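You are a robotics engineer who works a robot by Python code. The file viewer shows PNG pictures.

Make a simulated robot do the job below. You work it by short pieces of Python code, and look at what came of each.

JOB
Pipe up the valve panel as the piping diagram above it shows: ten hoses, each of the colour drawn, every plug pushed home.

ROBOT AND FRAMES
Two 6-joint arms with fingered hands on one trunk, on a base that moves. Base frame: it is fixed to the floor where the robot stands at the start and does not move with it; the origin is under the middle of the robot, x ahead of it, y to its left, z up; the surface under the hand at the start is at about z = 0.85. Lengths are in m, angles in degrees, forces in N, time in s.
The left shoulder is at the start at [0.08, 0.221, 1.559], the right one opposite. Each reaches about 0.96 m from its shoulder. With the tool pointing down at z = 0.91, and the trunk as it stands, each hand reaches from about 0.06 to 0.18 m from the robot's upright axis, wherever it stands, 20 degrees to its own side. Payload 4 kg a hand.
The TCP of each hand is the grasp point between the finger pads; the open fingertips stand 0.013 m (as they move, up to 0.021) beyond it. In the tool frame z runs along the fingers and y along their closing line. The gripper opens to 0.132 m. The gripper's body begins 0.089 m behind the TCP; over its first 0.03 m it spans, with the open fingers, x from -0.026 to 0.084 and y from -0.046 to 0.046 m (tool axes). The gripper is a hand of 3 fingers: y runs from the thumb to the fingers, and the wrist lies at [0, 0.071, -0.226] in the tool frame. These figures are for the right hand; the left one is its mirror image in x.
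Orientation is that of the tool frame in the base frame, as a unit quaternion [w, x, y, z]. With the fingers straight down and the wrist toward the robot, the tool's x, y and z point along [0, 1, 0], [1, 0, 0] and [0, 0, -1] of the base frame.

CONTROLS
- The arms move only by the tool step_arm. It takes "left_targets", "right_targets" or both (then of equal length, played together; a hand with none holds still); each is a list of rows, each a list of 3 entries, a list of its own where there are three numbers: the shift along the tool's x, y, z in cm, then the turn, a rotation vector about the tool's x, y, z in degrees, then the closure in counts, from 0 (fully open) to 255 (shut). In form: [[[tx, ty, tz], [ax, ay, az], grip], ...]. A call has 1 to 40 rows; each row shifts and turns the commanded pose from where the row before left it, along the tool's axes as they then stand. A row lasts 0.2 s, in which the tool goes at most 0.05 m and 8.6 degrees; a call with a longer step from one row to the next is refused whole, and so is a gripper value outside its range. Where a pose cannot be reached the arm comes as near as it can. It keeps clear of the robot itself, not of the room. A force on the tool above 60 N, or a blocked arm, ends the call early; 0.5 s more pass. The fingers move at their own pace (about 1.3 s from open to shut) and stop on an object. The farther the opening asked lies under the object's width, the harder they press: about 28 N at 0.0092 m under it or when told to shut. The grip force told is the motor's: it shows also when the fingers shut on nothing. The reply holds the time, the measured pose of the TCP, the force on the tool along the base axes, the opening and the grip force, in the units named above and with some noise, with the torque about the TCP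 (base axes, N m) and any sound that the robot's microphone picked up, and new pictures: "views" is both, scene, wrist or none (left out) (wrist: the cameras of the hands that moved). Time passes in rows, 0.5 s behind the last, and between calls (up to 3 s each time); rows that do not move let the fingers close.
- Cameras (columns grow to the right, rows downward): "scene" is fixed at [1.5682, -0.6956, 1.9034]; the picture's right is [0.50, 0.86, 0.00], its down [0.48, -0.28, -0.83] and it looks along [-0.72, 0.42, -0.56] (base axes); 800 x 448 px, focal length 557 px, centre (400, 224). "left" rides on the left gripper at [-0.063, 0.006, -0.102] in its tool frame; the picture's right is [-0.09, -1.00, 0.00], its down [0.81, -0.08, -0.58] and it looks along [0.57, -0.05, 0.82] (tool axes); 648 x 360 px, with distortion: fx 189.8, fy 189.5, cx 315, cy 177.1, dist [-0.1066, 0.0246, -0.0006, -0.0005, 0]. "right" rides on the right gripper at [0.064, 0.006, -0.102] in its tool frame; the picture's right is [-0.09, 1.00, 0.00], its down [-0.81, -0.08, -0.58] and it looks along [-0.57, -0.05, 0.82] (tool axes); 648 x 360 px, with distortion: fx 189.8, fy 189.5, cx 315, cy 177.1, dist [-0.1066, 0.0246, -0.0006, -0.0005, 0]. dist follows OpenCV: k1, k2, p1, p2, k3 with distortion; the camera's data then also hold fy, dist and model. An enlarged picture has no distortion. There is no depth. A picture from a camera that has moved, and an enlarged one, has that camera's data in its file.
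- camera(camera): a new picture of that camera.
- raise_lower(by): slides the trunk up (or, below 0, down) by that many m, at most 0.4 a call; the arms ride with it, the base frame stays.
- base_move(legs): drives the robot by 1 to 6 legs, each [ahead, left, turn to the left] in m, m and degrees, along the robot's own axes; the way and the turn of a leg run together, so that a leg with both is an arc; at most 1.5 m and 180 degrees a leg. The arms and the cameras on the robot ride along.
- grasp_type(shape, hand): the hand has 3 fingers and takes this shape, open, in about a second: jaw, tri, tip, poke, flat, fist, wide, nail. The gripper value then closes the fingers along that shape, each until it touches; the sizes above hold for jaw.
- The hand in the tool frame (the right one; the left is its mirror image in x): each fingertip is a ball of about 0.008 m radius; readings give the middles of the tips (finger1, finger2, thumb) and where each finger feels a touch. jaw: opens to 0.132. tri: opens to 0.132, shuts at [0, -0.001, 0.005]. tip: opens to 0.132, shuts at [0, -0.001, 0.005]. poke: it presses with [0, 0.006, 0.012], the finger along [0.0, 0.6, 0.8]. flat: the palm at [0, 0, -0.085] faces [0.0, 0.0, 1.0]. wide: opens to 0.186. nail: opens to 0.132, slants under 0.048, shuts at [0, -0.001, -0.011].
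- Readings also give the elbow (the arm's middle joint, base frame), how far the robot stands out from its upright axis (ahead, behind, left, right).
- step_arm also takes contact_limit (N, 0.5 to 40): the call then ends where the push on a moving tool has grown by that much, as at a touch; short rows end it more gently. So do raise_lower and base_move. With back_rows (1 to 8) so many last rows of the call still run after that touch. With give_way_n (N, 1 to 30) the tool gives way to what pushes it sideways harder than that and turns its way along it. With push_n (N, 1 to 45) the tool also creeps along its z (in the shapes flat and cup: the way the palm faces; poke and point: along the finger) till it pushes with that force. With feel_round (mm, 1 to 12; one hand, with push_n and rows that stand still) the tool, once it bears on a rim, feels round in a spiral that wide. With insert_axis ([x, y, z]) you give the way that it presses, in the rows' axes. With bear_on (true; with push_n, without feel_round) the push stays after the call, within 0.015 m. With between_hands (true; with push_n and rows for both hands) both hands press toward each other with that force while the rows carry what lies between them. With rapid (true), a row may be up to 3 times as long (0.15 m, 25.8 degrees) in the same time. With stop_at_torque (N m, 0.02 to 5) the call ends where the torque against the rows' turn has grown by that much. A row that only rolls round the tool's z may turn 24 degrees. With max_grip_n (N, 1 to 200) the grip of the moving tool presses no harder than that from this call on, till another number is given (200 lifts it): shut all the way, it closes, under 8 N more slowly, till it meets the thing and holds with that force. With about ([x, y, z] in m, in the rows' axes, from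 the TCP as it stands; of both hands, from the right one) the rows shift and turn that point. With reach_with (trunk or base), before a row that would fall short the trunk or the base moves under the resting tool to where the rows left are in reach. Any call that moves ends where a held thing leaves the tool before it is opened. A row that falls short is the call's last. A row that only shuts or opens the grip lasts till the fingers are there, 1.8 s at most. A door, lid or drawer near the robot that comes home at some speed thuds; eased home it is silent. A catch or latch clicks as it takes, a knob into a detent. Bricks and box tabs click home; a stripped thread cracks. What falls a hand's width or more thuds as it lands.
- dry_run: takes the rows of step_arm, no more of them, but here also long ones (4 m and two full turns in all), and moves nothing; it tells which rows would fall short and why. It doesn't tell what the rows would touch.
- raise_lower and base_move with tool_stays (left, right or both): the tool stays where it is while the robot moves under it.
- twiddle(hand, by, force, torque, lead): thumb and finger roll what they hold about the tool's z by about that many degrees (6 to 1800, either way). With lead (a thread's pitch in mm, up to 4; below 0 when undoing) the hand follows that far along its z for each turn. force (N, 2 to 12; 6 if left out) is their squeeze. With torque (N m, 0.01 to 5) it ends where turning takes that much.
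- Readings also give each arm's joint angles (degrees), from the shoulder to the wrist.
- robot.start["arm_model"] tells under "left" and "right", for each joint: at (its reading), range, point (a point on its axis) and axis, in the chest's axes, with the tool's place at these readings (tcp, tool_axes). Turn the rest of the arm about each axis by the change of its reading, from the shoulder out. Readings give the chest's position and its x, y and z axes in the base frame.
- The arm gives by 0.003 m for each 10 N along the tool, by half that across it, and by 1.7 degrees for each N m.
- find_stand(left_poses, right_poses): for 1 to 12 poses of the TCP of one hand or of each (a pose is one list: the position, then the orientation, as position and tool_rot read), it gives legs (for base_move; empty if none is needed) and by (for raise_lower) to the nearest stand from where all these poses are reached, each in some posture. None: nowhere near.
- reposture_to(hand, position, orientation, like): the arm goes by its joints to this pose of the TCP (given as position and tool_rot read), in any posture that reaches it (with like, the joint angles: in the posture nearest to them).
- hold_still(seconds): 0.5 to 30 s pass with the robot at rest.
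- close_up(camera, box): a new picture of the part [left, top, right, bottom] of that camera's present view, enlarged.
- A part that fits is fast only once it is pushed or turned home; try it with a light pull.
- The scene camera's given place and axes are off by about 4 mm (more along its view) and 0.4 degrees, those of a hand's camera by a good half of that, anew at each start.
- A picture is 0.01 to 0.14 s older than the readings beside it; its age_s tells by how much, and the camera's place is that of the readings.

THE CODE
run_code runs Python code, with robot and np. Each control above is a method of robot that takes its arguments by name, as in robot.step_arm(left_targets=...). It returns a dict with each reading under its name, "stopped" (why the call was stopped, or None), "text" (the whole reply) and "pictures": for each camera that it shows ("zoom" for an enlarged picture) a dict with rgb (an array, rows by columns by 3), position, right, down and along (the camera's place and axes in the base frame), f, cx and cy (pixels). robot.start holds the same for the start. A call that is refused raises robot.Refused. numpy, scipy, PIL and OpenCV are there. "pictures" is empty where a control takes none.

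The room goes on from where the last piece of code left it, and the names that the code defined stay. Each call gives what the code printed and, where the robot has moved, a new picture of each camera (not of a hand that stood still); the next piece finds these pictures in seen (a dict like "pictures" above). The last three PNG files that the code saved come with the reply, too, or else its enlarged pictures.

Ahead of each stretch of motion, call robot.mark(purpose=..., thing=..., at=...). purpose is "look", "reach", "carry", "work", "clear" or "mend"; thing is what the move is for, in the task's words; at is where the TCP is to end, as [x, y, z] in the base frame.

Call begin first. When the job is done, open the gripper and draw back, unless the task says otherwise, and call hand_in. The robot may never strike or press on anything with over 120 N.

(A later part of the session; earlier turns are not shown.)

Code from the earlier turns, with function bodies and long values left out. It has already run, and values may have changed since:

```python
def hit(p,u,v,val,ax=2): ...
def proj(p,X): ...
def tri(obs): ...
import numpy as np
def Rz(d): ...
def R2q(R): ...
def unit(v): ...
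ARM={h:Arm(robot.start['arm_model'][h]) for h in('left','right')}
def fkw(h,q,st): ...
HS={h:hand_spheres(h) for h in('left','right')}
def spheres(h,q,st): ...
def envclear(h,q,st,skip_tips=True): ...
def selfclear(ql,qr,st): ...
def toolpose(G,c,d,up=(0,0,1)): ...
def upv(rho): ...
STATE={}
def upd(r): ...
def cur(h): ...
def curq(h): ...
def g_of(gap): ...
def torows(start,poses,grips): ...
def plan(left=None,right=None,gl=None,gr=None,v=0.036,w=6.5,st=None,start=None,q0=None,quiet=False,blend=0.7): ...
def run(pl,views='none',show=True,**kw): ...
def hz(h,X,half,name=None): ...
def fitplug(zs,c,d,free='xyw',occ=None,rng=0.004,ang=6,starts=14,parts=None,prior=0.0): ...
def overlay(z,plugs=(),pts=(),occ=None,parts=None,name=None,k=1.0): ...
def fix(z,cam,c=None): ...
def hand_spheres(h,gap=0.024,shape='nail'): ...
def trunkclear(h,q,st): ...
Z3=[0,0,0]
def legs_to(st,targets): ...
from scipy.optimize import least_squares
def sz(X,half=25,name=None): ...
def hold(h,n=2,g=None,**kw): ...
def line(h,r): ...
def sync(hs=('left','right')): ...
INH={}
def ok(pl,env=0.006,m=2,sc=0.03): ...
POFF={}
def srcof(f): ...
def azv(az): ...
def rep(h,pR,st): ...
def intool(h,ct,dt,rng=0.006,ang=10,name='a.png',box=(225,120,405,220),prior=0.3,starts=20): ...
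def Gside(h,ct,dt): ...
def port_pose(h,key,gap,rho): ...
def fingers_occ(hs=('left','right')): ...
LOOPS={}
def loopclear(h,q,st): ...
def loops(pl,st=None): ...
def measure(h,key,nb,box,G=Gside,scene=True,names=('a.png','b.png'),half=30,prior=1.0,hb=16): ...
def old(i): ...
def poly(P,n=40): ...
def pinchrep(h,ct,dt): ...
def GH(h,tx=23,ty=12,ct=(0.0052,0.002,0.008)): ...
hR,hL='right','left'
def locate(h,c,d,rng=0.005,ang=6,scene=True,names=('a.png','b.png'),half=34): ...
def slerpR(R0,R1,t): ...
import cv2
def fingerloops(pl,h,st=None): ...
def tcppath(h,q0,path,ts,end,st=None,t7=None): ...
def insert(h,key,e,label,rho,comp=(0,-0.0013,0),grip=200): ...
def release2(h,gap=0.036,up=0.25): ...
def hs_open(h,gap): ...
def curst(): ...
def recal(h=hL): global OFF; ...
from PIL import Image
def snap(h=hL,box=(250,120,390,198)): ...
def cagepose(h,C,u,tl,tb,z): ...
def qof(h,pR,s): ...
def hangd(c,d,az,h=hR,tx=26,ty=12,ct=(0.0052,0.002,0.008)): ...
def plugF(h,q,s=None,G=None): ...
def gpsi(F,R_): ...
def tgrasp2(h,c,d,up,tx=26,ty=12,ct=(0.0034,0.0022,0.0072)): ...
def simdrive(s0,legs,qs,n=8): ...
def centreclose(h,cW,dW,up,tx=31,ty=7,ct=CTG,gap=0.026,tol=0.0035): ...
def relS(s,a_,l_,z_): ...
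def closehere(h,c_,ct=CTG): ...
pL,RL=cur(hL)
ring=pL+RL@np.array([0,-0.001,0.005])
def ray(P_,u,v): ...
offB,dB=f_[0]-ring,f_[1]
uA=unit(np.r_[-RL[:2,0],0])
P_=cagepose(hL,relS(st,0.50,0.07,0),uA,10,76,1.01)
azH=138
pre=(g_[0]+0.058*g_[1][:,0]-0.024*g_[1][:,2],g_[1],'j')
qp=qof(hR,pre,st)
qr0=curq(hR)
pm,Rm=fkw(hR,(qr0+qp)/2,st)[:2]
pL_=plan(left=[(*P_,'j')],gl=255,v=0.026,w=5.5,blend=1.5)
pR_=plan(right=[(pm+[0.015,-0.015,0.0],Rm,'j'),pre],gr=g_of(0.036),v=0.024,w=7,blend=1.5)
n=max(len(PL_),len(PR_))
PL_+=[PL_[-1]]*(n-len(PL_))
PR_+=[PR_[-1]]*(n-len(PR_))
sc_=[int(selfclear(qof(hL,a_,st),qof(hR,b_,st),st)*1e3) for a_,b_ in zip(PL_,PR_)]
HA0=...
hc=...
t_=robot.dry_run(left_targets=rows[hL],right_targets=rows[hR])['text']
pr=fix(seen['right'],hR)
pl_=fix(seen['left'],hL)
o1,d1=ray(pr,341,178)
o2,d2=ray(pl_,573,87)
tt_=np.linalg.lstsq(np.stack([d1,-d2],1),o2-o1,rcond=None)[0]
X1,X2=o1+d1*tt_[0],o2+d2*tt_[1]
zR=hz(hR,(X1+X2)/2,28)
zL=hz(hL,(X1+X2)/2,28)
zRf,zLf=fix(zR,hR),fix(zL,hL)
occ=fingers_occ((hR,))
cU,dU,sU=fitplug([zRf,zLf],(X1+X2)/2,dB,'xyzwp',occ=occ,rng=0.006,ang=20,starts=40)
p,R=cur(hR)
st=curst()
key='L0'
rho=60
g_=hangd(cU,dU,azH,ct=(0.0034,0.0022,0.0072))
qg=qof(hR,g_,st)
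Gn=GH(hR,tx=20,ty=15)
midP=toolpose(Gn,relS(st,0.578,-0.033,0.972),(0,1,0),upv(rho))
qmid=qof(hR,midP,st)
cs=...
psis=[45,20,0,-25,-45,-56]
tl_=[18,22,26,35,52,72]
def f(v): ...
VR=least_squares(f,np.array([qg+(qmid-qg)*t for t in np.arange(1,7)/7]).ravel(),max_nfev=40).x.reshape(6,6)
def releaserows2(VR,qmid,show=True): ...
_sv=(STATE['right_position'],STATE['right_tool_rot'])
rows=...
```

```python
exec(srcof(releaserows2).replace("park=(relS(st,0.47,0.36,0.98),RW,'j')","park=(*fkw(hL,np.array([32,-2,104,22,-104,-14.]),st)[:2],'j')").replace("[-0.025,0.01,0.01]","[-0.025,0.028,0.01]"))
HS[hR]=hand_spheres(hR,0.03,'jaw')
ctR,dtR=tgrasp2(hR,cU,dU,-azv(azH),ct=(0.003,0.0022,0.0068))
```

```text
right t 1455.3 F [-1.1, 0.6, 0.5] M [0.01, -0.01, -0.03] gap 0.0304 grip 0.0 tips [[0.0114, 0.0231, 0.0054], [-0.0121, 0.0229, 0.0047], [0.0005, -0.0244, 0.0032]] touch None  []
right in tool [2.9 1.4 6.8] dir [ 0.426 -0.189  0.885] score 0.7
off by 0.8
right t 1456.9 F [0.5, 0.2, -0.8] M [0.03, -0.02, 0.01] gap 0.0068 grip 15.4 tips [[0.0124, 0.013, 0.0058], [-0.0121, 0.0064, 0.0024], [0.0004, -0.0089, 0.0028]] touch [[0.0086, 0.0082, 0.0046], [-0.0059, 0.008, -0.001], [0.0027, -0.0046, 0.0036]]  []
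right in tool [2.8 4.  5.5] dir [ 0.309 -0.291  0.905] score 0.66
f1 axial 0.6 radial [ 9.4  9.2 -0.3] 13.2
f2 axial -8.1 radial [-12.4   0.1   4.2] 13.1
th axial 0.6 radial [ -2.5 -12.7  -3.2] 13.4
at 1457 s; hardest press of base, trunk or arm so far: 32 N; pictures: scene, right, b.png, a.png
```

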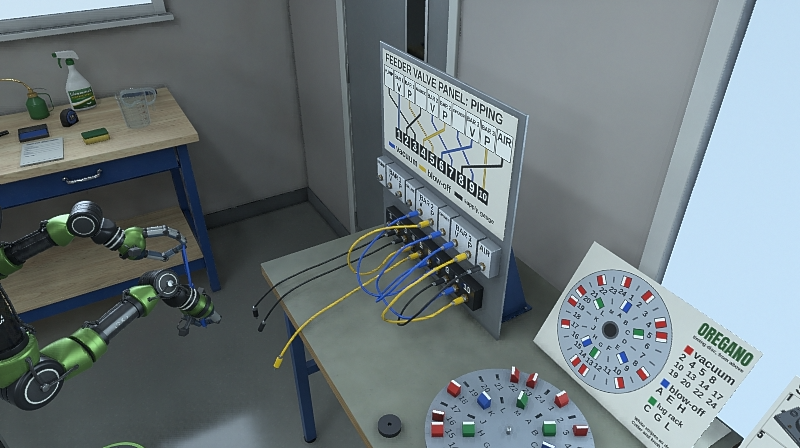

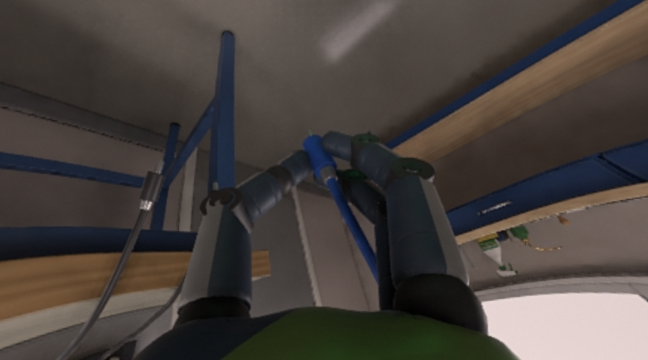

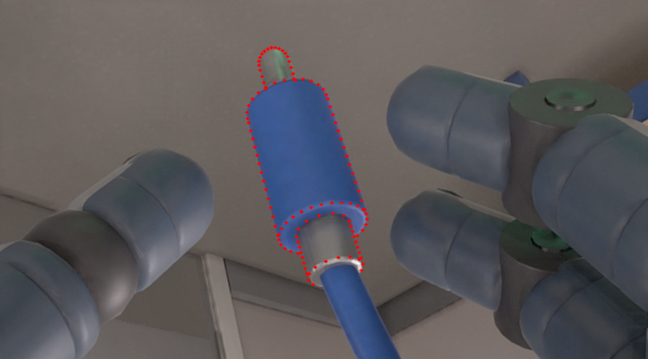

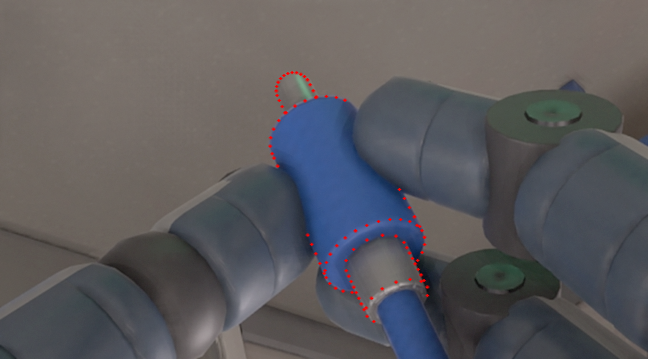

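```python
st=curst(); midP=toolpose(INH[hR],relS(st,0.578,-0.033,0.972),(0,1,0),upv(rho)); qmid=qof(hR,midP,st)
rows=releaserows2(VR,qmid,show=True); t_=robot.dry_run(left_targets=rows[hL],right_targets=rows[hR])['text']; print(t_[:100])
r=hold(hR,1); line(hR,r)
if t_.startswith('every row') and STATE['right_grasp_force']>11 and STATE['right_finger_gap']>0.0035:
    robot.mark(purpose='carry',thing='blue hose plug to port 1',at=midP[0].tolist())
    r=run(dict(rows=rows),show=False); line(hR,r); sync()
    ctR,dtR,_=intool(hR,ctR,dtR,rng=0.003,ang=12,box=(245,115,385,193),name='a.png'); pinchrep(hR,ctR,dtR); INH[hR]=Gside(hR,ctR,dtR)
```

```text
left 11 rows {'margin': (17.6, 10, 'J4'), 'env': (0.163, 7, 7, 'table'), 'trunk': 0.032, 'jump': 5} end [  6.   0.  88.  23. -97. -20.]
right 11 rows {'margin': (26.8, 10, 'J4'), 'env': (0.167, 5, 18, 'table'), 'trunk': 0.049, 'jump': 3} end [-31.   3.  94. -32. -88. -80.]
arm-arm (0.052, 0)
left 9 rows {'margin': (9.3, 3, 'J4'), 'env': (0.176, 0, 7, 'table'), 'trunk': 0.079, 'jump': 4} end [  32.   -2.  104.   22. -104.  -14.]
arm-arm (0.125, 0)
40 [52, 52, 56, 67, 80, 92, 101, 111, 116, 116, 116, 124, 146, 160, 174, 183, 190, 203, 218, 228, 236, 243, 249, 248, 239, 232, 224, 217, 210, 203, 198, 194, 191, 184, 176, 173, 175, 180, 183, 183] {'right': {'margin': (8.4, 7, 'J4'), 'env': (0.141, 25, 15, 'table'), 'trunk': 0.05, 'jump': 9}} [-73, -76, -79, -83, -87, -90, -92, -94, -96, -97, -97, -99, -102, -105, -106, -105, -105, -104, -104, -104, -104, -104]
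every row is in reach
left fingertips at the last pose, as now bent (base frame): [[-0.091, -0.611, 
right t 1457.4 F [-0.05, -0.28, -0.05] M [-0.02, 0.05, 0.03] gap 0.0059 grip 15.7 tips [[0.0124, 0.013, 0.0058], [-0.0119, 0.0066, 0.0028], [0.0004, -0.0089, 0.0028]] touch [[0.0089, 0.0096, 0.005], [-0.0056, 0.0086, -0.0017], [0.0029, -0.0024, 0.0038]]  []
right t 1466.0 F [-0.3, 1.1, -0.2] M [0.05, -0.03, 0.01] gap 0.005 grip 15.9 tips [[0.0122, 0.0142, 0.006], [-0.0121, 0.0015, 0.0025], [-0.0006, -0.0085, 0.0021]] touch [[0.0093, 0.0094, 0.0059], None, [0.0012, -0.0022, 0.0026]]  []
right in tool [5.3 5.2 5.4] dir [ 0.217 -0.117  0.969] score 0.74
f1 axial 1.0 radial [ 6.7  9.1 -0.4] 11.3
f2 axial -6.1 radial [-16.1  -4.4   3.1] 17.0
th axial -2.9 radial [ -5.3 -14.   -0.5] 15.0
at 1468 s; hardest press of base, trunk or arm so far: 32 N; pictures: scene, right, left, a.png
```

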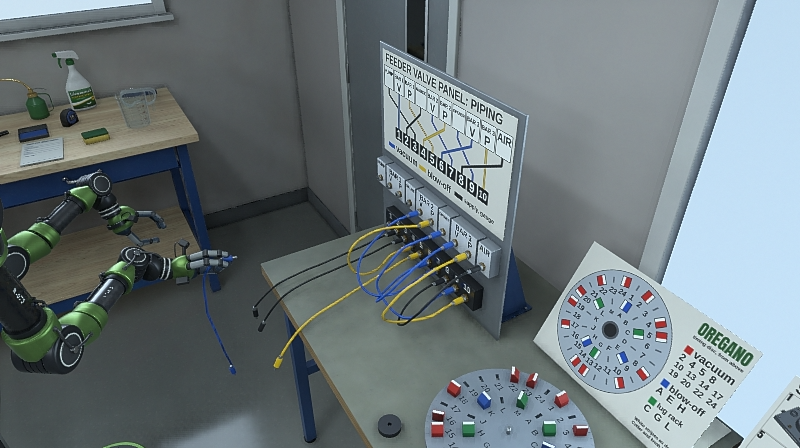

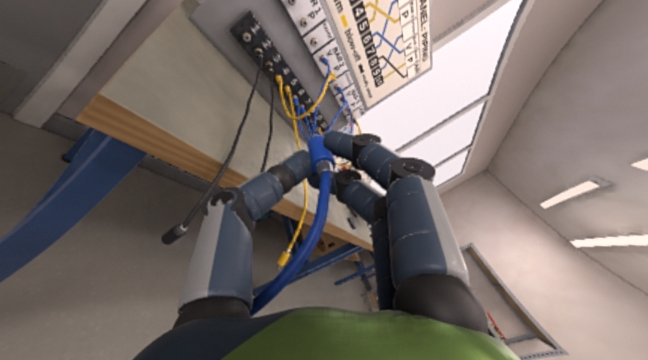

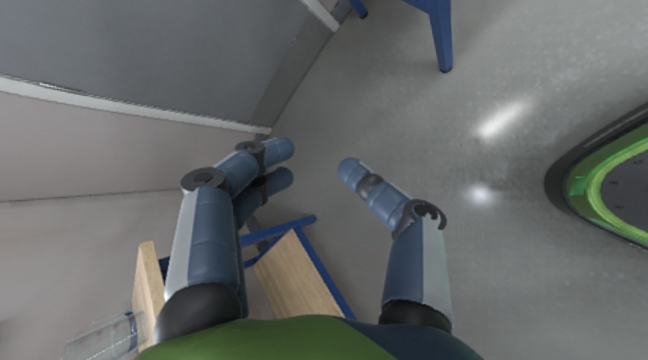

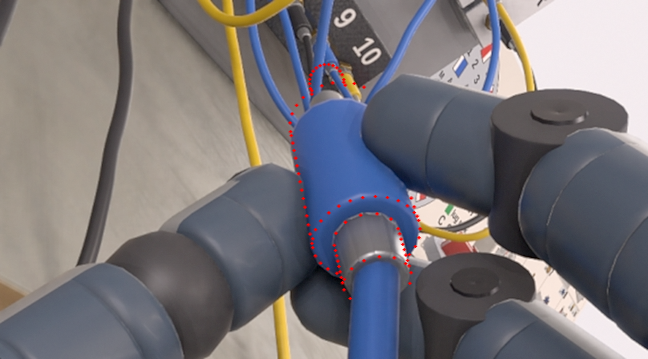

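```python
p,R=cur(hR); sg=1 if (R@Rz(10))[2,0]>R[2,0] else -1
st=curst(); SI=(0.303,-0.80,100.1,st[3]); legs=legs_to(st,[SI[:3]]); sd=simdrive(st,legs,{h:curq(h) for h in ARM}); print(legs,sd); assert min(sd)>30
r=upd(robot.step_arm(right_targets=[[Z3,[0,0,sg*9.0],255]]*2)); line(hR,r); za=snap(hR,(245,115,385,193))
r=upd(robot.base_move(legs=legs)); print(r['stopped'],r['clock']); line(hR,r); zb_=snap(hR,(245,115,385,193)); sync(); st=recal(hR); print(np.round(st,3))
Image.fromarray(np.hstack([za['rgb'],zb_['rgb']])).save('b.png')
ctR,dtR,_=intool(hR,(0.005,0.0045,0.006),unit((0.25,-0.15,0.95)),rng=0.002,ang=16,box=(245,115,385,193),name='a.png',starts=40); pinchrep(hR,ctR,dtR); INH[hR]=Gside(hR,ctR,dtR)
```

```text
[[0.2676, -0.0017, -0.02]] [118, 97, 78, 66, 62, 59, 59, 59]
right t 1473.4 F [0.1, 0.2, -0.8] M [-0.01, 0.01, 0.0] gap 0.0045 grip 15.3 tips [[0.0122, 0.0142, 0.006], [-0.0121, 0.0013, 0.0007], [0.0003, -0.008, 0.0037]] touch [[0.0095, 0.0086, 0.006], None, [0.0019, -0.0036, 0.0028]]  []
None 1476.8
right t 1476.8 F [-0.3, -0.7, -0.1] M [0.02, -0.02, 0.01] gap 0.0045 grip 15.0 tips [[0.0122, 0.0142, 0.006], [-0.0121, 0.0013, 0.0007], [0.0003, -0.008, 0.0037]] touch [[0.0089, 0.0094, 0.0058], None, [0.0021, -0.0025, 0.0033]]  []
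model err mm [ 1.4 -5.   0.8] deg [-0.04 -0.02 -0.04] elbow [ 0.4666 -0.651   1.0454] [ 1.8 -3.7  0.4] q [-44.9   1.6  85.2 -66.2 -51.2 127.2]
[  0.303  -0.798 100.12    1.419]
right in tool [3.8 4.6 5.7] dir [ 0.129 -0.134  0.982] score 0.79
f1 axial 0.1 radial [8.4 9.6 0.2] 12.7
f2 axial -6.5 radial [-15.1  -4.2   1.4] 15.7
th axial -0.7 radial [ -3.4 -12.7  -1.3] 13.2
at 1480 s; hardest press of base, trunk or arm so far: 32 N; pictures: scene, right, left, b.png, a.png
```

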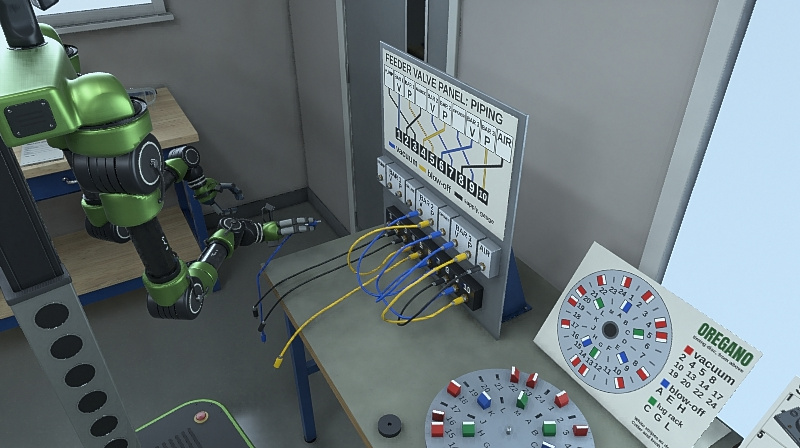

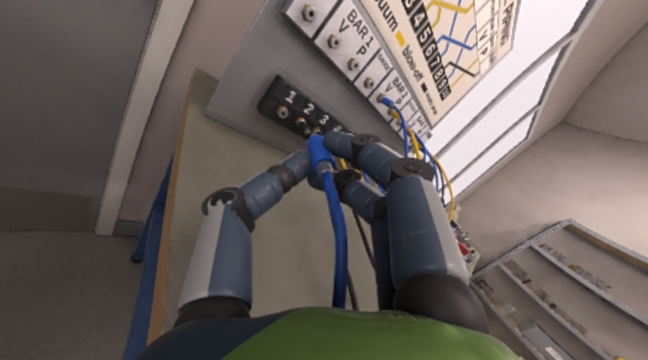

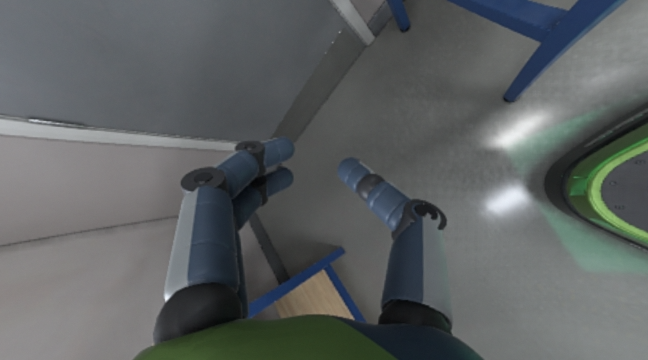

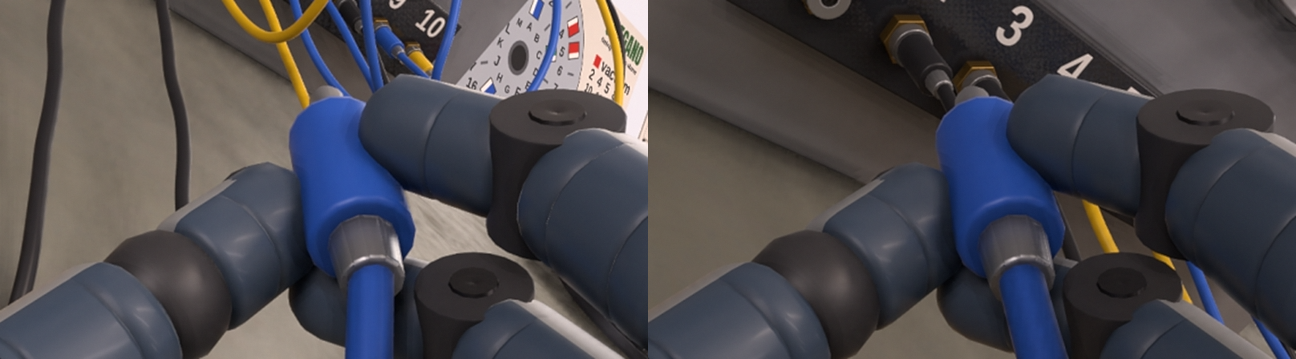

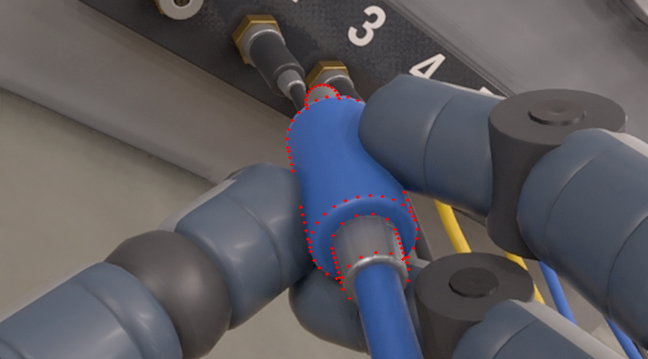

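```python
G=INH[hR]
for rho_ in (42,50,58):
    pp=port_pose(hR,key,-0.014,rho_); q=qof(hR,pp,st); e=envclear(hR,q,st); print(rho_,q.round().astype(int).tolist(),'env',round(e[0],3),e[1:],'lp',loopclear(hR,q,st)[:2])
rho=48
W=[(*toolpose(INH[hR],c,(0,1,0),upv(rho)),'l') for c in ((0.255,-0.15,0.957),(0.275,-0.095,0.944),(0.301,-0.066,0.937))]+[(*port_pose(hR,key,0.019,rho),'l')]
pl=plan(right=W,gr=255,v=0.024,w=5,blend=1.2); loops(pl); ok(pl)
robot.mark(purpose='carry',thing='blue hose plug to port 1',at=W[-1][0].tolist())
r=run(pl,show=False); line(hR,r); sync((hR,))
e,e2=measure(hR,key,[],(240,95,400,192))
```

```text
42 [-13, 15, 67, -7, -17, 63] env 0.017 (14, 'L0') lp (0.011, 'L1')
50 [-14, 15, 66, -17, -21, 66] env 0.018 (7, 'L0') lp (0.011, 'L1')
58 [-15, 16, 65, -26, -24, 68] env 0.017 (7, 'L0') lp (0.011, 'L1')
right 11 rows {'margin': (46.7, 0, 'J5'), 'env': (0.035, 10, 21, 'table'), 'trunk': 0.056, 'jump': 10} end [-16.  10.  73. -18. -22.  69.]
arm-arm (0.198, 0)
right loops (0.012, 'L1', 1, 3) row 10 [108, 102, 90, 79, 70, 62, 53, 40, 26, 15, 12]
right t 1483.8 F [-0.9, 0.6, -0.2] M [-0.01, 0.02, 0.03] gap 0.0045 grip 15.0 tips [[0.0122, 0.0142, 0.006], [-0.0121, 0.0013, 0.0007], [0.0003, -0.008, 0.0037]] touch [[0.0091, 0.0092, 0.0059], None, [0.0021, -0.003, 0.0038]]  []
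[('L0', [-0.3, 1.5], np.float64(0.81))]
right panel shift mm [-0.1  0.4  1.4] rot mrad [ 0. -0.  0.] sd [3.2 7.1 1.9] rms 0.0
hand : in tool [3.8 4.4 5.7] [ 0.137 -0.135  0.981] 0.74 port [-0.3  0.4  1.5] 0.79 hole-tip [ 1.7 16.3  0.9] dir [-0.3  0.4]
joint: in tool [3.1 4.4 7. ] [ 0.144 -0.135  0.98 ] 0.61 scene port 0.54 hole-tip [ 1.  15.1  1.3] dir [-0.7  0.7]
at 1485 s; hardest press of base, trunk or arm so far: 32 N; pictures: scene, right, b.png, a.png
```

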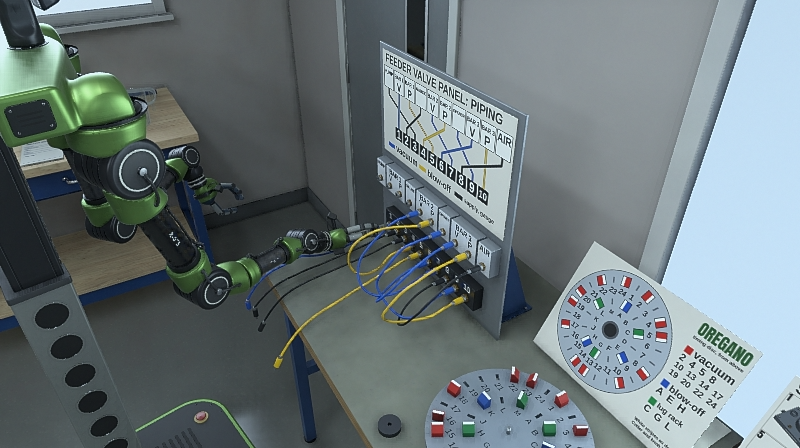

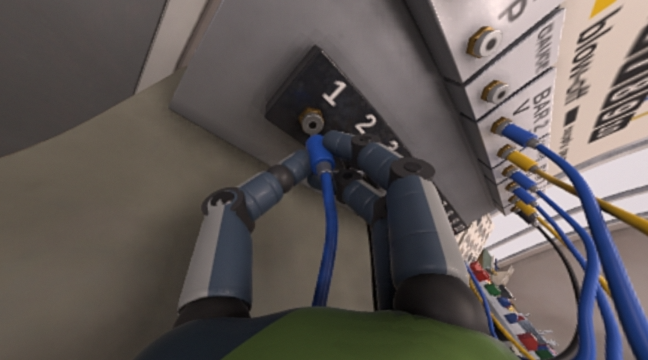

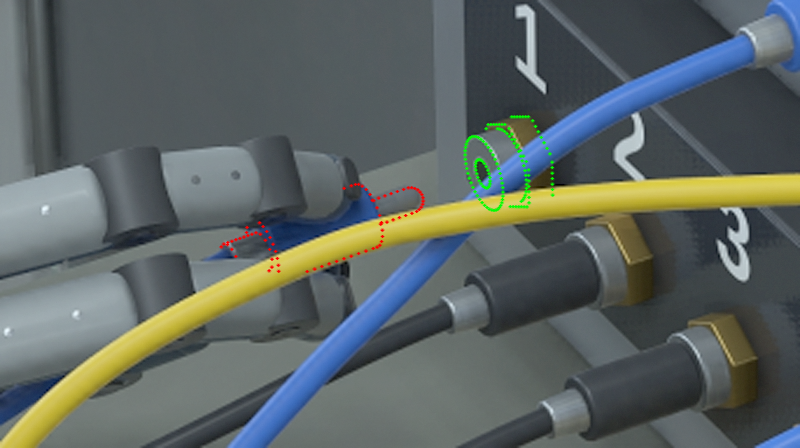

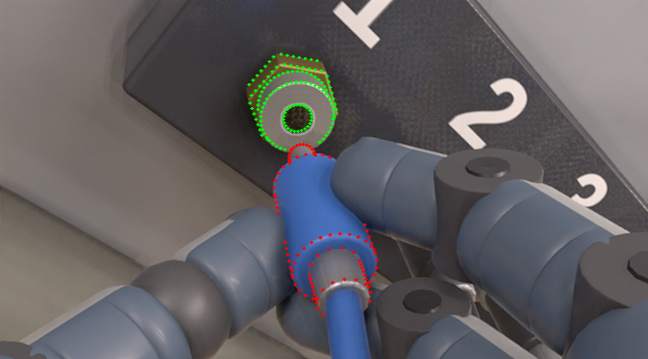

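```python
okk=insert(hR,key,0.5*e+0.5*e2,'blue hose plug into port 1',rho,comp=(0,-0.001,0),grip=24); print(okk)
```

```text
right t 1488.1 F [-0.5, 1.7, 0.6] M [-0.03, -0.01, 0.01] gap 0.0048 grip 15.7 tips [[0.0122, 0.0142, 0.006], [-0.0121, 0.0013, 0.0007], [0.0, -0.0086, 0.0038]] touch [[0.0086, 0.0092, 0.0067], None, [0.0023, -0.0031, 0.0037]] stopped in row 10 (right hand): the force on the tool changed by as mu []
moved [ 2.9 22.3 -0.8] stem in about 6.6 rows 10
port [ 0.7  0.  -0. ] 0.84 | gap mm 7.5 tilt deg x,z [-1.2  1.4] mouth [-0.   0.1] score 0.82 in tool [3.9 4.2 6.1]
right t 1490.9 F [0.7, -17.2, 2.5] M [0.21, -0.04, -0.02] gap 0.0051 grip 24.0 tips [[0.0113, 0.0149, 0.0062], [-0.0118, -0.0013, 0.0001], [-0.0001, -0.0068, 0.0014]] touch [[0.0091, 0.0101, 0.005], None, [0.0012, -0.0021, 0.0024]]  ['heard: snap']
moved [-1.4  9.2 -0.2] ['heard: snap']
True
at 1491 s; hardest press of base, trunk or arm so far: 32 N; pictures: scene, right, a.png, b.png
```

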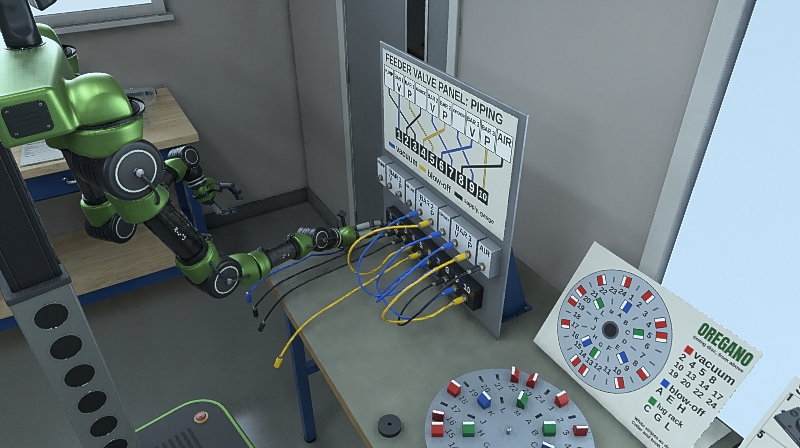

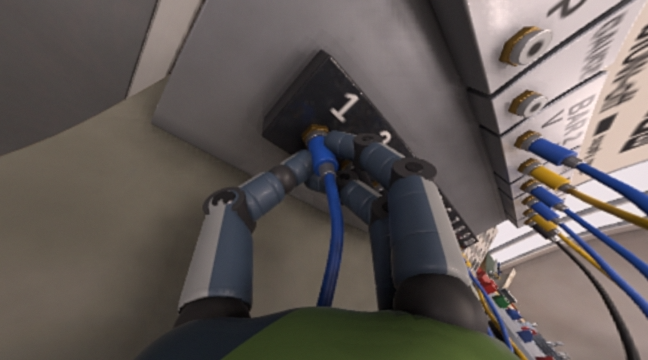

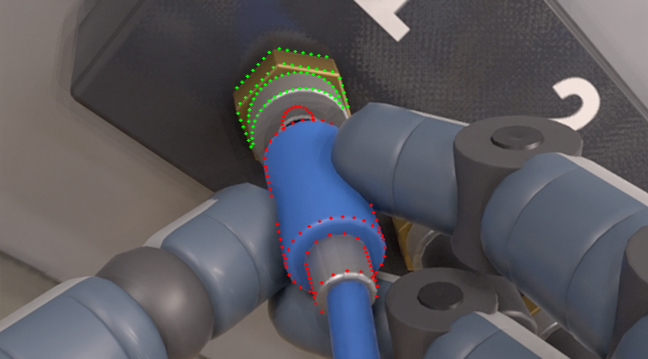

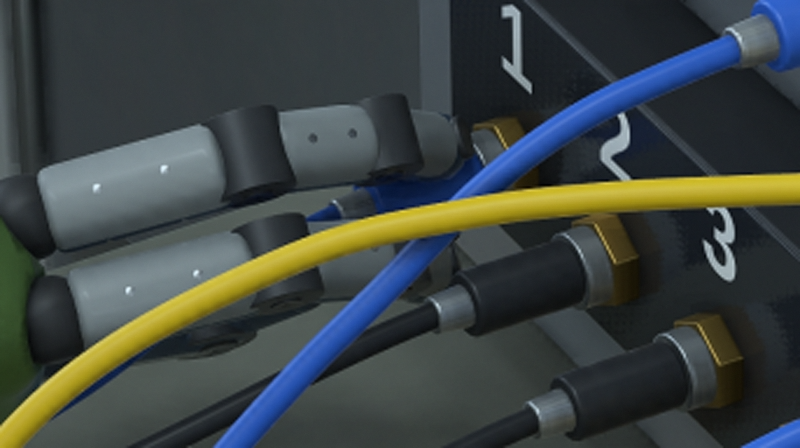

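```python
robot.mark(purpose='clear',thing='blue hose plug in port 1',at=[0.23,-0.2,1.02])
release2(hR); st=curst(); p,R=cur(hR); xs=R[:,0]
W=[(p+0.028*xs+[-0.003,-0.016,0],R,'l'),(p+[-0.05,-0.05,0.042],R,'l'),(p+[-0.062,-0.11,0.068],R,'l'),(p+[-0.062,-0.17,0.082],R,'l')]
plR=plan(right=W,v=0.03,w=7,blend=1.2); fingerloops(plR,hR); loops(plR); ok(plR)
r=run(plR,show=False); line(hR,r); sync()
z=sz((0.35,-0.3,0.84),70,'b.png')
zd=robot.close_up(camera='scene',box=[360,80,560,220])['pictures']['zoom']; zdf=fix(zd,'scene')
xs_=np.linspace(0.18,0.81,1260); zs_=np.linspace(1.47,1.04,860); XX,ZZ=np.meshgrid(xs_,zs_); P3=np.stack([XX,np.full_like(XX,0.043),ZZ],-1).reshape(-1,3)
def warp(zf,P3,shape):
    d=P3-np.array(zf['position']); w=d@np.array(zf['along']); u=zf['cx']+zf['f']*(d@np.array(zf['right']))/w; v=zf['cy']+zf['f']*(d@np.array(zf['down']))/w
    return cv2.remap(zf['rgb'],u.reshape(shape).astype('f4'),v.reshape(shape).astype('f4'),cv2.INTER_CUBIC)
zd=robot.close_up(camera='scene',box=[330,60,590,210])['pictures']['zoom']; Image.fromarray(warp(fix(zd,'scene'),P3,XX.shape)).save('a.png')
```

```text
right t 1492.4 F [0.2, 0.4, 0.5] M [-0.04, -0.01, -0.02] gap 0.0371 grip 0.0 tips [[0.012, 0.0256, 0.0048], [-0.012, 0.0236, 0.0044], [0.0002, -0.0283, 0.0052]] touch None  []
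right 10 rows {'margin': (43.9, 9, 'J2'), 'env': (0.022, 0, 14, 'L0'), 'trunk': 0.053, 'jump': 5} end [-34.  -4. 103. -33. -45.  86.]
arm-arm (0.247, 9)
fingers to loops [11, 28, 49, 67, 84, 100, 114, 127, 135, 137]
right loops (0.012, 'L1', 0, 0) row 0 [12, 29, 50, 68, 85, 100, 108, 114, 119, 120]
right t 1495.3 F [0.0, -0.6, -0.2] M [0.01, -0.01, 0.0] gap 0.0347 grip 0.1 tips [[0.012, 0.0256, 0.0048], [-0.0116, 0.0249, 0.0046], [0.0005, -0.027, 0.0054]] touch None  []
at 1495 s; hardest press of base, trunk or arm so far: 32 N; pictures: scene, right, b.png, a.png
```

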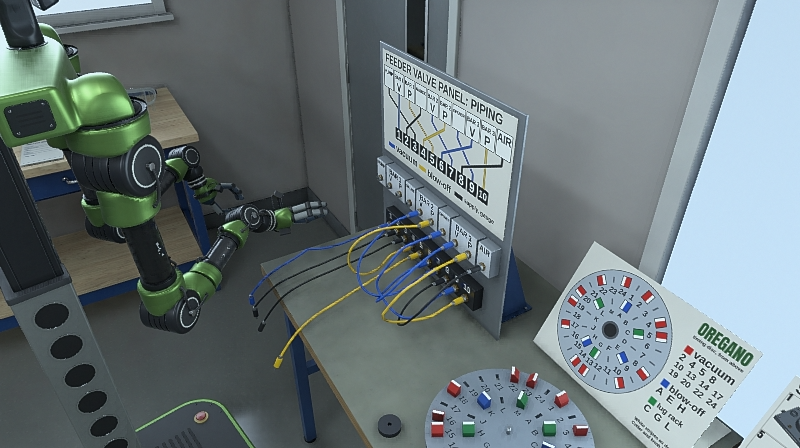

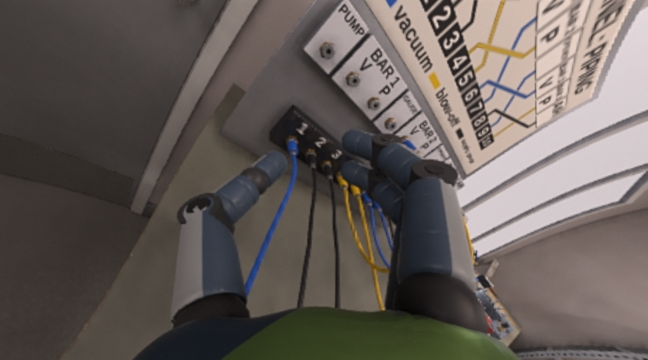

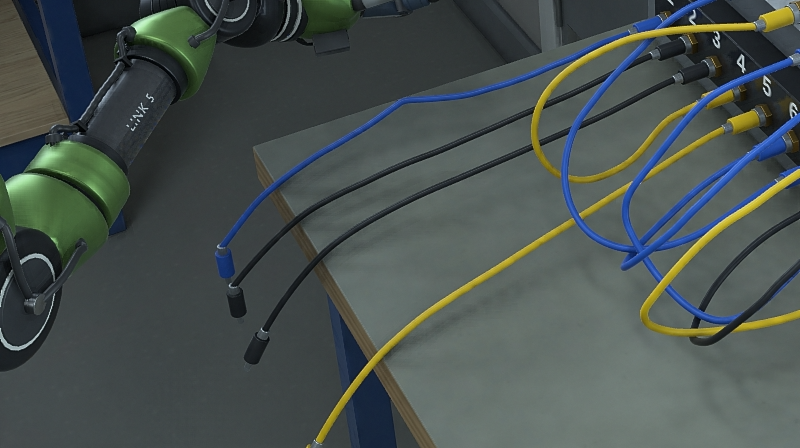

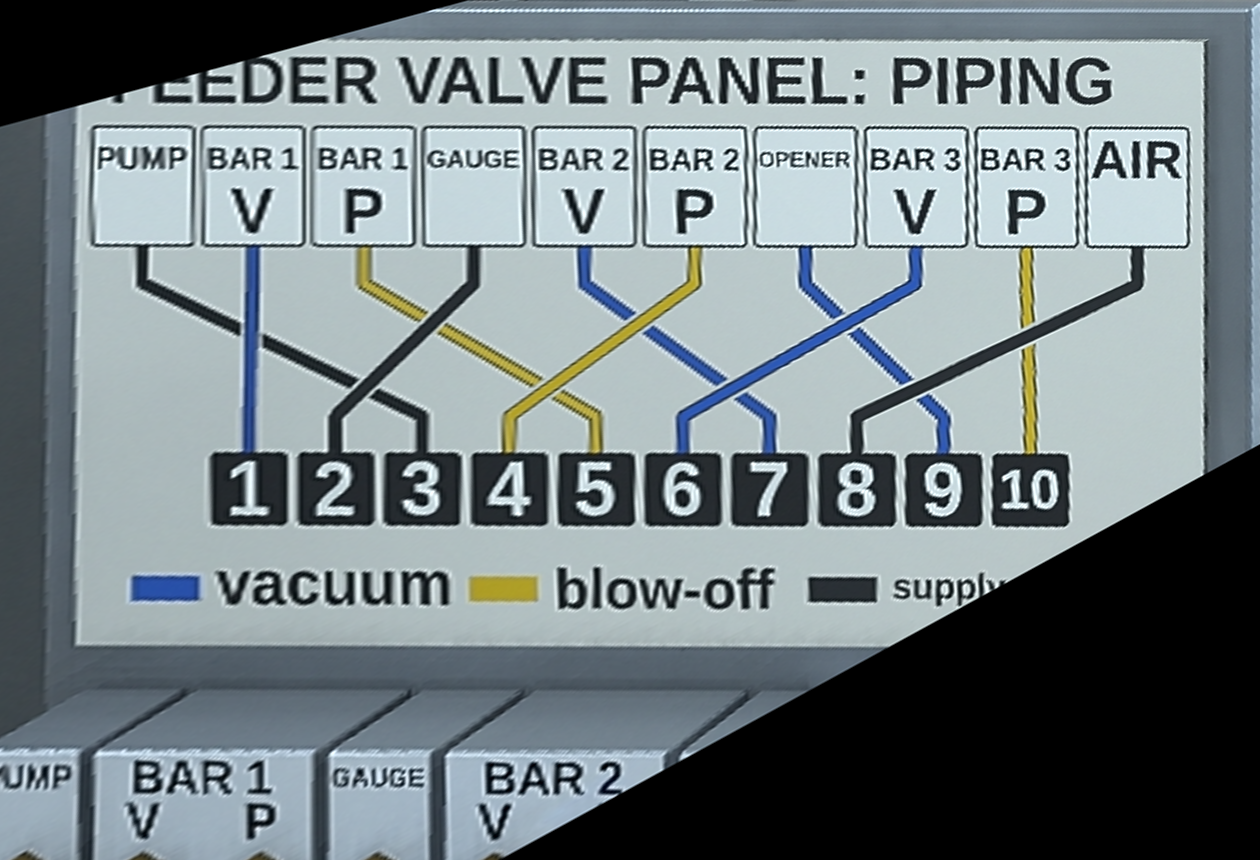

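```python
zb=fix(z,'scene'); EG={n_:hit(zb,u,v,0.853,2) for n_,(u,v) in dict(b4=(273,186),k3=(298,221),k2=(321,259)).items()}; print({k:v.round(3) for k,v in EG.items()})
print([hit(zb,u,v,z_,2).round(3).tolist() for u,v,z_ in ((560,62,0.905),(470,95,0.872),(403,101,0.865),(350,138,0.858))])
Pl=robot.camera(camera=hL)['pictures'][hL]; plf=fix(Pl,hL); print([np.round(proj(plf,x_)) for x_ in ((0.25,-0.44,0.78),(0.29,-0.444,0.76),(0.354,-0.449,0.76))])
HP={}
for n_,(u,v),x0 in (('b4',(225,262),0.245),('k3',(236,302),0.292),('k2',(257,347),0.354)):
    g=hit(zb,u,v,-0.447,1); zs2=fix(sz(g,10),'scene'); f_=fitplug([zs2],g,(0,-0.3,-1),'xyzwp',rng=0.01,ang=25,starts=40,prior=0.05); HP[n_]=f_[:2]; print(n_,g.round(3),f_[0].round(4),f_[1].round(2),round(f_[2],2))
zs3=fix(sz((0.3,-0.43,0.79),26),'scene'); overlay(zs3,list(HP.values()),name='a.png')
```

```text
{'b4': array([ 0.259, -0.386,  0.853]), 'k3': array([ 0.318, -0.383,  0.853]), 'k2': array([ 0.378, -0.383,  0.853])}
[[0.284, -0.098, 0.905], [0.246, -0.179, 0.872], [0.213, -0.236, 0.865], [0.233, -0.3, 0.858]]
[array([-9217796.,  5409226.]), array([-5256593.,  3106007.]), array([-150399.,   94299.])]
b4 [ 0.285 -0.447  0.808] [ 0.2656 -0.4434  0.7899] [-0.03  0.01 -1.  ] 0.67
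k3 [ 0.299 -0.447  0.769] [ 0.289  -0.4445  0.7597] [-0.01 -0.   -1.  ] 0.45
k2 [ 0.353 -0.447  0.757] [ 0.3449 -0.4459  0.7489] [-0.02 -0.52 -0.86] 0.44
at 1495 s; hardest press of base, trunk or arm so far: 32 N; pictures: a.png
```

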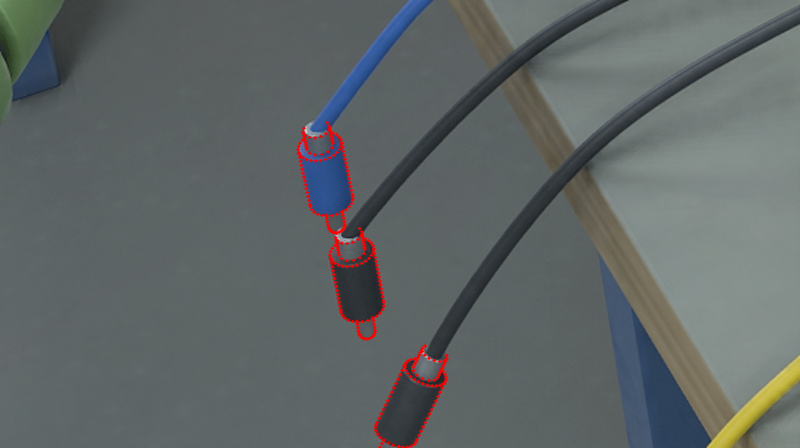

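```python
st=curst(); HS[hR]=hand_spheres(hR,0.034,'jaw'); Gn=GH(hR,tx=18,ty=15); INH[hR]=Gn
HP['b4']=(hit(zb,225,262,0.277,0),np.array([0,0,-1.])); HP['k3']=(hit(zb,236,302,0.297,0),np.array([0,0,-1.])); HP['k2']=(np.array([0.354,-0.447,0.757]),HP['k2'][1]); HP['y2']=(np.array([0.506,-0.454,0.757]),unit([0.04,-0.53,-0.85])); print({k:v[0].round(3) for k,v in HP.items()})
LOOPS['L0']=poly([(0.313,-0.005,0.934),(0.308,-0.045,0.93),(0.284,-0.098,0.905),(0.246,-0.179,0.872),(0.213,-0.236,0.865),(0.233,-0.3,0.858),(0.259,-0.386,0.853),(0.27,-0.425,0.835),HP['b4'][0]+[0,0,0.02],HP['b4'][0]-[0,0,0.027]],90)
for s in ((*st[:3],1.58),(0.33,-0.85,100.1,1.58),(0.33,-0.85,100.1,1.54)):
    print(np.round(s,2))
    for n_,k_ in (('k3','U3'),('y2','U2'),('b4','U1'),('k2','U0')):
        gp=toolpose(GH(hR,tx=26),*HP[n_],(0.1,-1,0.3)); pre=(gp[0]+0.036*gp[1][:,0]-0.022*gp[1][:,2],gp[1]); print(' ',n_,rep(hR,gp,s),'|',rep(hR,pre,s)[-22:],'|',rep(hR,port_pose(hR,k_,-0.014,45),s))
```

```text
{'b4': array([ 0.277, -0.445,  0.801]), 'k3': array([ 0.297, -0.447,  0.767]), 'k2': array([ 0.354, -0.447,  0.757]), 'y2': array([ 0.506, -0.454,  0.757])}
[  0.3   -0.8  100.13   1.58]
  k3 [-48, -8, 65, -38, -72, -14] m42/J4 env 0.053 table tr 0.05 | nv 0.092 table tr 0.07 | [-6, 12, 68, -22, -21, 76] m66/J2 env 0.023 U3 tr 0.15
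  y2 [6, -8, 68, -30, -68, -79] m46/J4 env 0.023 table tr 0.04 | nv 0.063 table tr 0.02 | [-13, 16, 63, -36, -23, 92] m61/J2 env 0.023 U2 tr 0.16
  b4 [-50, -9, 73, -36, -79, -17] m36/J4 env 0.047 table tr 0.06 | nv 0.088 table tr 0.07 | [-19, 20, 56, -48, -26, 106] m54/J2 env 0.023 U1 tr 0.17
  k2 [-21, -1, 61, -20, -76, -58] m38/J4 env 0.017 table tr 0.06 | nv 0.058 table tr 0.05 | [-24, 27, 46, -59, -28, 120] m44/J2 env 0.023 U0 tr 0.20
[  0.33  -0.85 100.1    1.58]
  k3 [-43, 0, 57, -40, -69, -18] m46/J4 env 0.053 table tr 0.05 | nv 0.092 table tr 0.05 | [-7, 23, 52, -31, -17, 86] m50/J2 env 0.023 U3 tr 0.21
  y2 [2, 0, 59, -29, -70, -76] m45/J4 env 0.023 table tr 0.08 | nv 0.063 table tr 0.04 | [-13, 28, 44, -49, -19, 106] m42/J2 env 0.023 U2 tr 0.22
  b4 [-45, -1, 65, -38, -75, -21] m39/J4 env 0.047 table tr 0.05 | nv 0.088 table tr 0.05 | [-18, 36, 31, -68, -20, 129] m29/J2 env 0.023 U1 tr 0.25
  k2 [-20, 9, 48, -20, -74, -57] m41/J4 env 0.017 table tr 0.11 | nv 0.058 table tr 0.07 | none
[  0.33  -0.85 100.1    1.54]
  k3 [-43, -4, 70, -38, -76, -23] m39/J4 env 0.053 table tr 0.05 | nv 0.092 table tr 0.06 | [-7, 21, 63, -22, -25, 76] m60/J2 env 0.023 U3 tr 0.19
  y2 [2, -4, 72, -28, -77, -80] m37/J4 env 0.023 table tr 0.06 | nv 0.063 table tr 0.03 | [-13, 25, 57, -34, -26, 90] m54/J2 env 0.023 U2 tr 0.21
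  b4 [-45, -4, 76, -37, -82, -26] m33/J4 env 0.048 table tr 0.05 | nv 0.088 table tr 0.06 | [-18, 30, 48, -46, -26, 104] m45/J2 env 0.023 U1 tr 0.23
  k2 [-20, 4, 63, -19, -83, -61] m32/J4 env 0.017 table tr 0.09 | nv 0.058 table tr 0.06 | [-23, 39, 32, -61, -26, 123] m30/J2 env 0.023 U0 tr 0.26
at 1495 s; hardest press of base, trunk or arm so far: 32 N; pictures: none, as the robot has not moved
```

```python
cH,dH=HP['k3']; UPH=(0.1,-1,0.3); gp=toolpose(GH(hR,tx=26),cH,dH,UPH); print(gp[1].round(2))
robot.mark(purpose='reach',thing='black hose of port 2, second plug hanging over the front edge',at=gp[0].tolist())
r=upd(robot.raise_lower(by=round(float(1.575-curst()[3]),3))); assert not r['stopped']; sync(); st=recal(hR)
preA=(np.array([0.312,-0.447,0.868]),gp[1])
plR=plan(right=tcppath(hR,curq(hR),[(0.265,-0.30,1.09),(0.29,-0.39,0.98),(0.306,-0.435,0.905)],(0.35,0.7,0.93),preA),gr=g_of(0.034),v=0.036,w=7.5,blend=1.2); loops(plR); print([int(1e3*trunkclear(hR,q,st)) for q in plR['QQ'][hR]])
t_=robot.dry_run(right_targets=plR['rows'][hR])['text']; print(t_[:100]); ok(plR)
if t_.startswith('every row') and min(loopclear(hR,q,st)[0] for q in plR['QQ'][hR])>0.008:
    r=run(plR,show=False); line(hR,r); sync(); z=sz((0.31,-0.43,0.82),34,'b.png')
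```

```text
[[ 0.09 -0.96 -0.25]
 [-0.9  -0.19  0.4 ]
 [-0.43  0.19 -0.88]]
model err mm [-1.   5.1  0.1] deg [ 0.07 -0.02 -0.01] elbow [ 0.5    -0.6687  1.2   ] [2.  3.6 1.4] q [-34.6  -3.8 103.3 -33.6 -45.5  87. ]
right 22 rows {'margin': (29.2, 21, 'J4'), 'env': (0.057, 21, 15, 'table'), 'trunk': 0.05, 'jump': 6} end [-48. -18.  93. -36. -86. -25.]
arm-arm (0.206, 19)
right loops (0.033, 'L0', 0, 69) row 21 [221, 219, 217, 214, 203, 190, 178, 166, 155, 144, 135, 127, 116, 103, 93, 82, 73, 64, 57, 49, 38, 33]
[51, 49, 50, 53, 58, 65, 72, 77, 77, 76, 77, 77, 78, 79, 80, 80, 79, 79, 77, 76, 75, 75]
every row is in reach
right fingertips at the last pose, as now bent (base frame): [[0.288, -0.461, 
right t 1502.5 F [0.3, -0.4, 1.1] M [-0.03, 0.02, -0.03] gap 0.0327 grip 0.0 tips [[0.0116, 0.0251, 0.005], [-0.012, 0.0244, 0.0055], [0.0002, -0.0258, 0.0042]] touch None  []
at 1503 s; hardest press of base, trunk or arm so far: 32 N; pictures: scene, right, left, b.png
```

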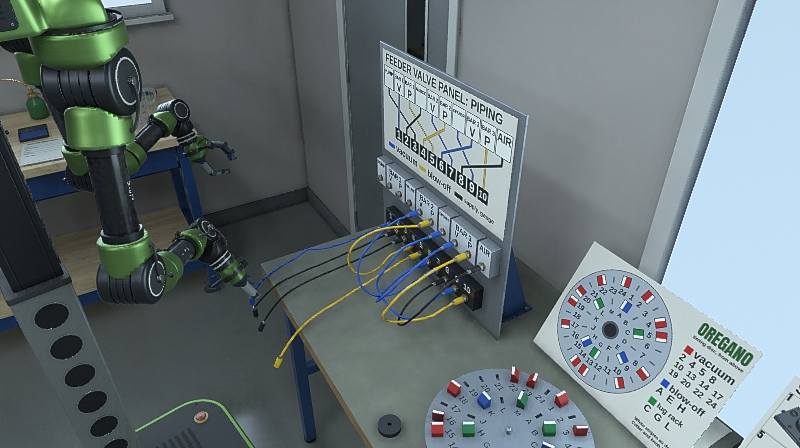

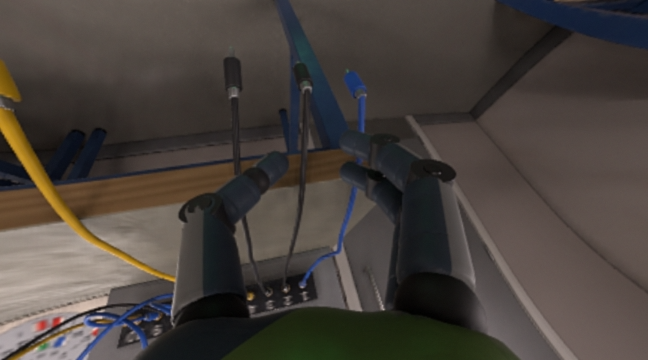

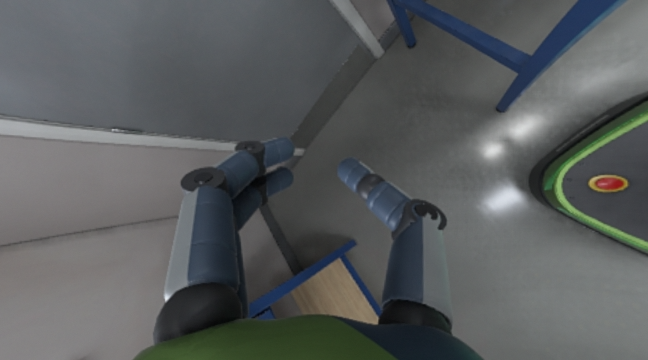

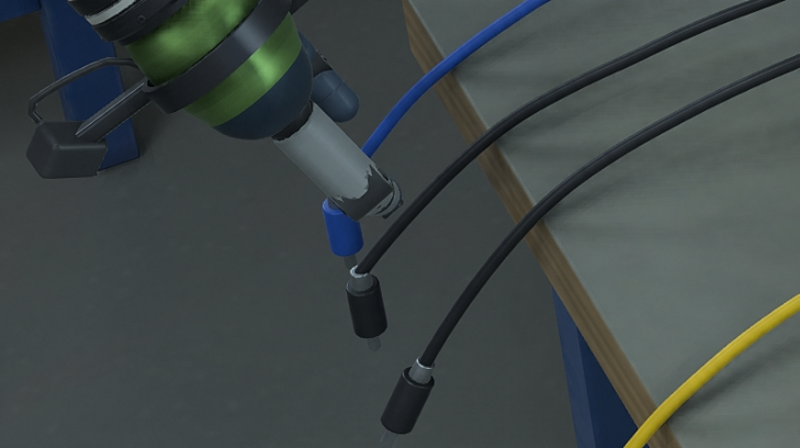

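```python
pr=fix(seen['right'],hR); zb2=fix(z,'scene'); zq=robot.close_up(camera=hR,box=[205,30,405,141])['pictures']['zoom']; zqf=fix(zq,hR); zs3=fix(sz((0.3,-0.44,0.775),22),'scene')
for n_,uv,us in (('b4',(355,83),(343,232)),('k3',(304,76),(366,310)),('k2',(233,73),(408,402))):
    X,e_=tri([(pr,*uv),(zb2,*us)]); f_=fitplug([zqf,zs3],X,HP[n_][1],'xyzwp',rng=0.004,ang=20,starts=40,prior=0.05); HP[n_]=f_[:2]; print(n_,X.round(4),np.round(e_,4),f_[0].round(4),f_[1].round(2),round(f_[2],2))
overlay(zqf,[HP[k] for k in ('b4','k3','k2')],name='a.png'); overlay(zs3,[HP[k] for k in ('b4','k3','k2')],name='b.png')
```

```text
b4 [ 0.2458 -0.4399  0.7691] [0.0003 0.0003] [ 0.2471 -0.4399  0.7737] [-0.02  0.02 -1.  ] 0.62
k3 [ 0.2998 -0.4474  0.7672] [0.0001 0.0001] [ 0.3013 -0.4469  0.7708] [-0.02  0.   -1.  ] 0.54
k2 [ 0.3633 -0.4507  0.7644] [0.0012 0.0012] [ 0.3638 -0.4504  0.7657] [-0.03 -0.52 -0.86] 0.44
at 1503 s; hardest press of base, trunk or arm so far: 32 N; pictures: a.png, b.png
```

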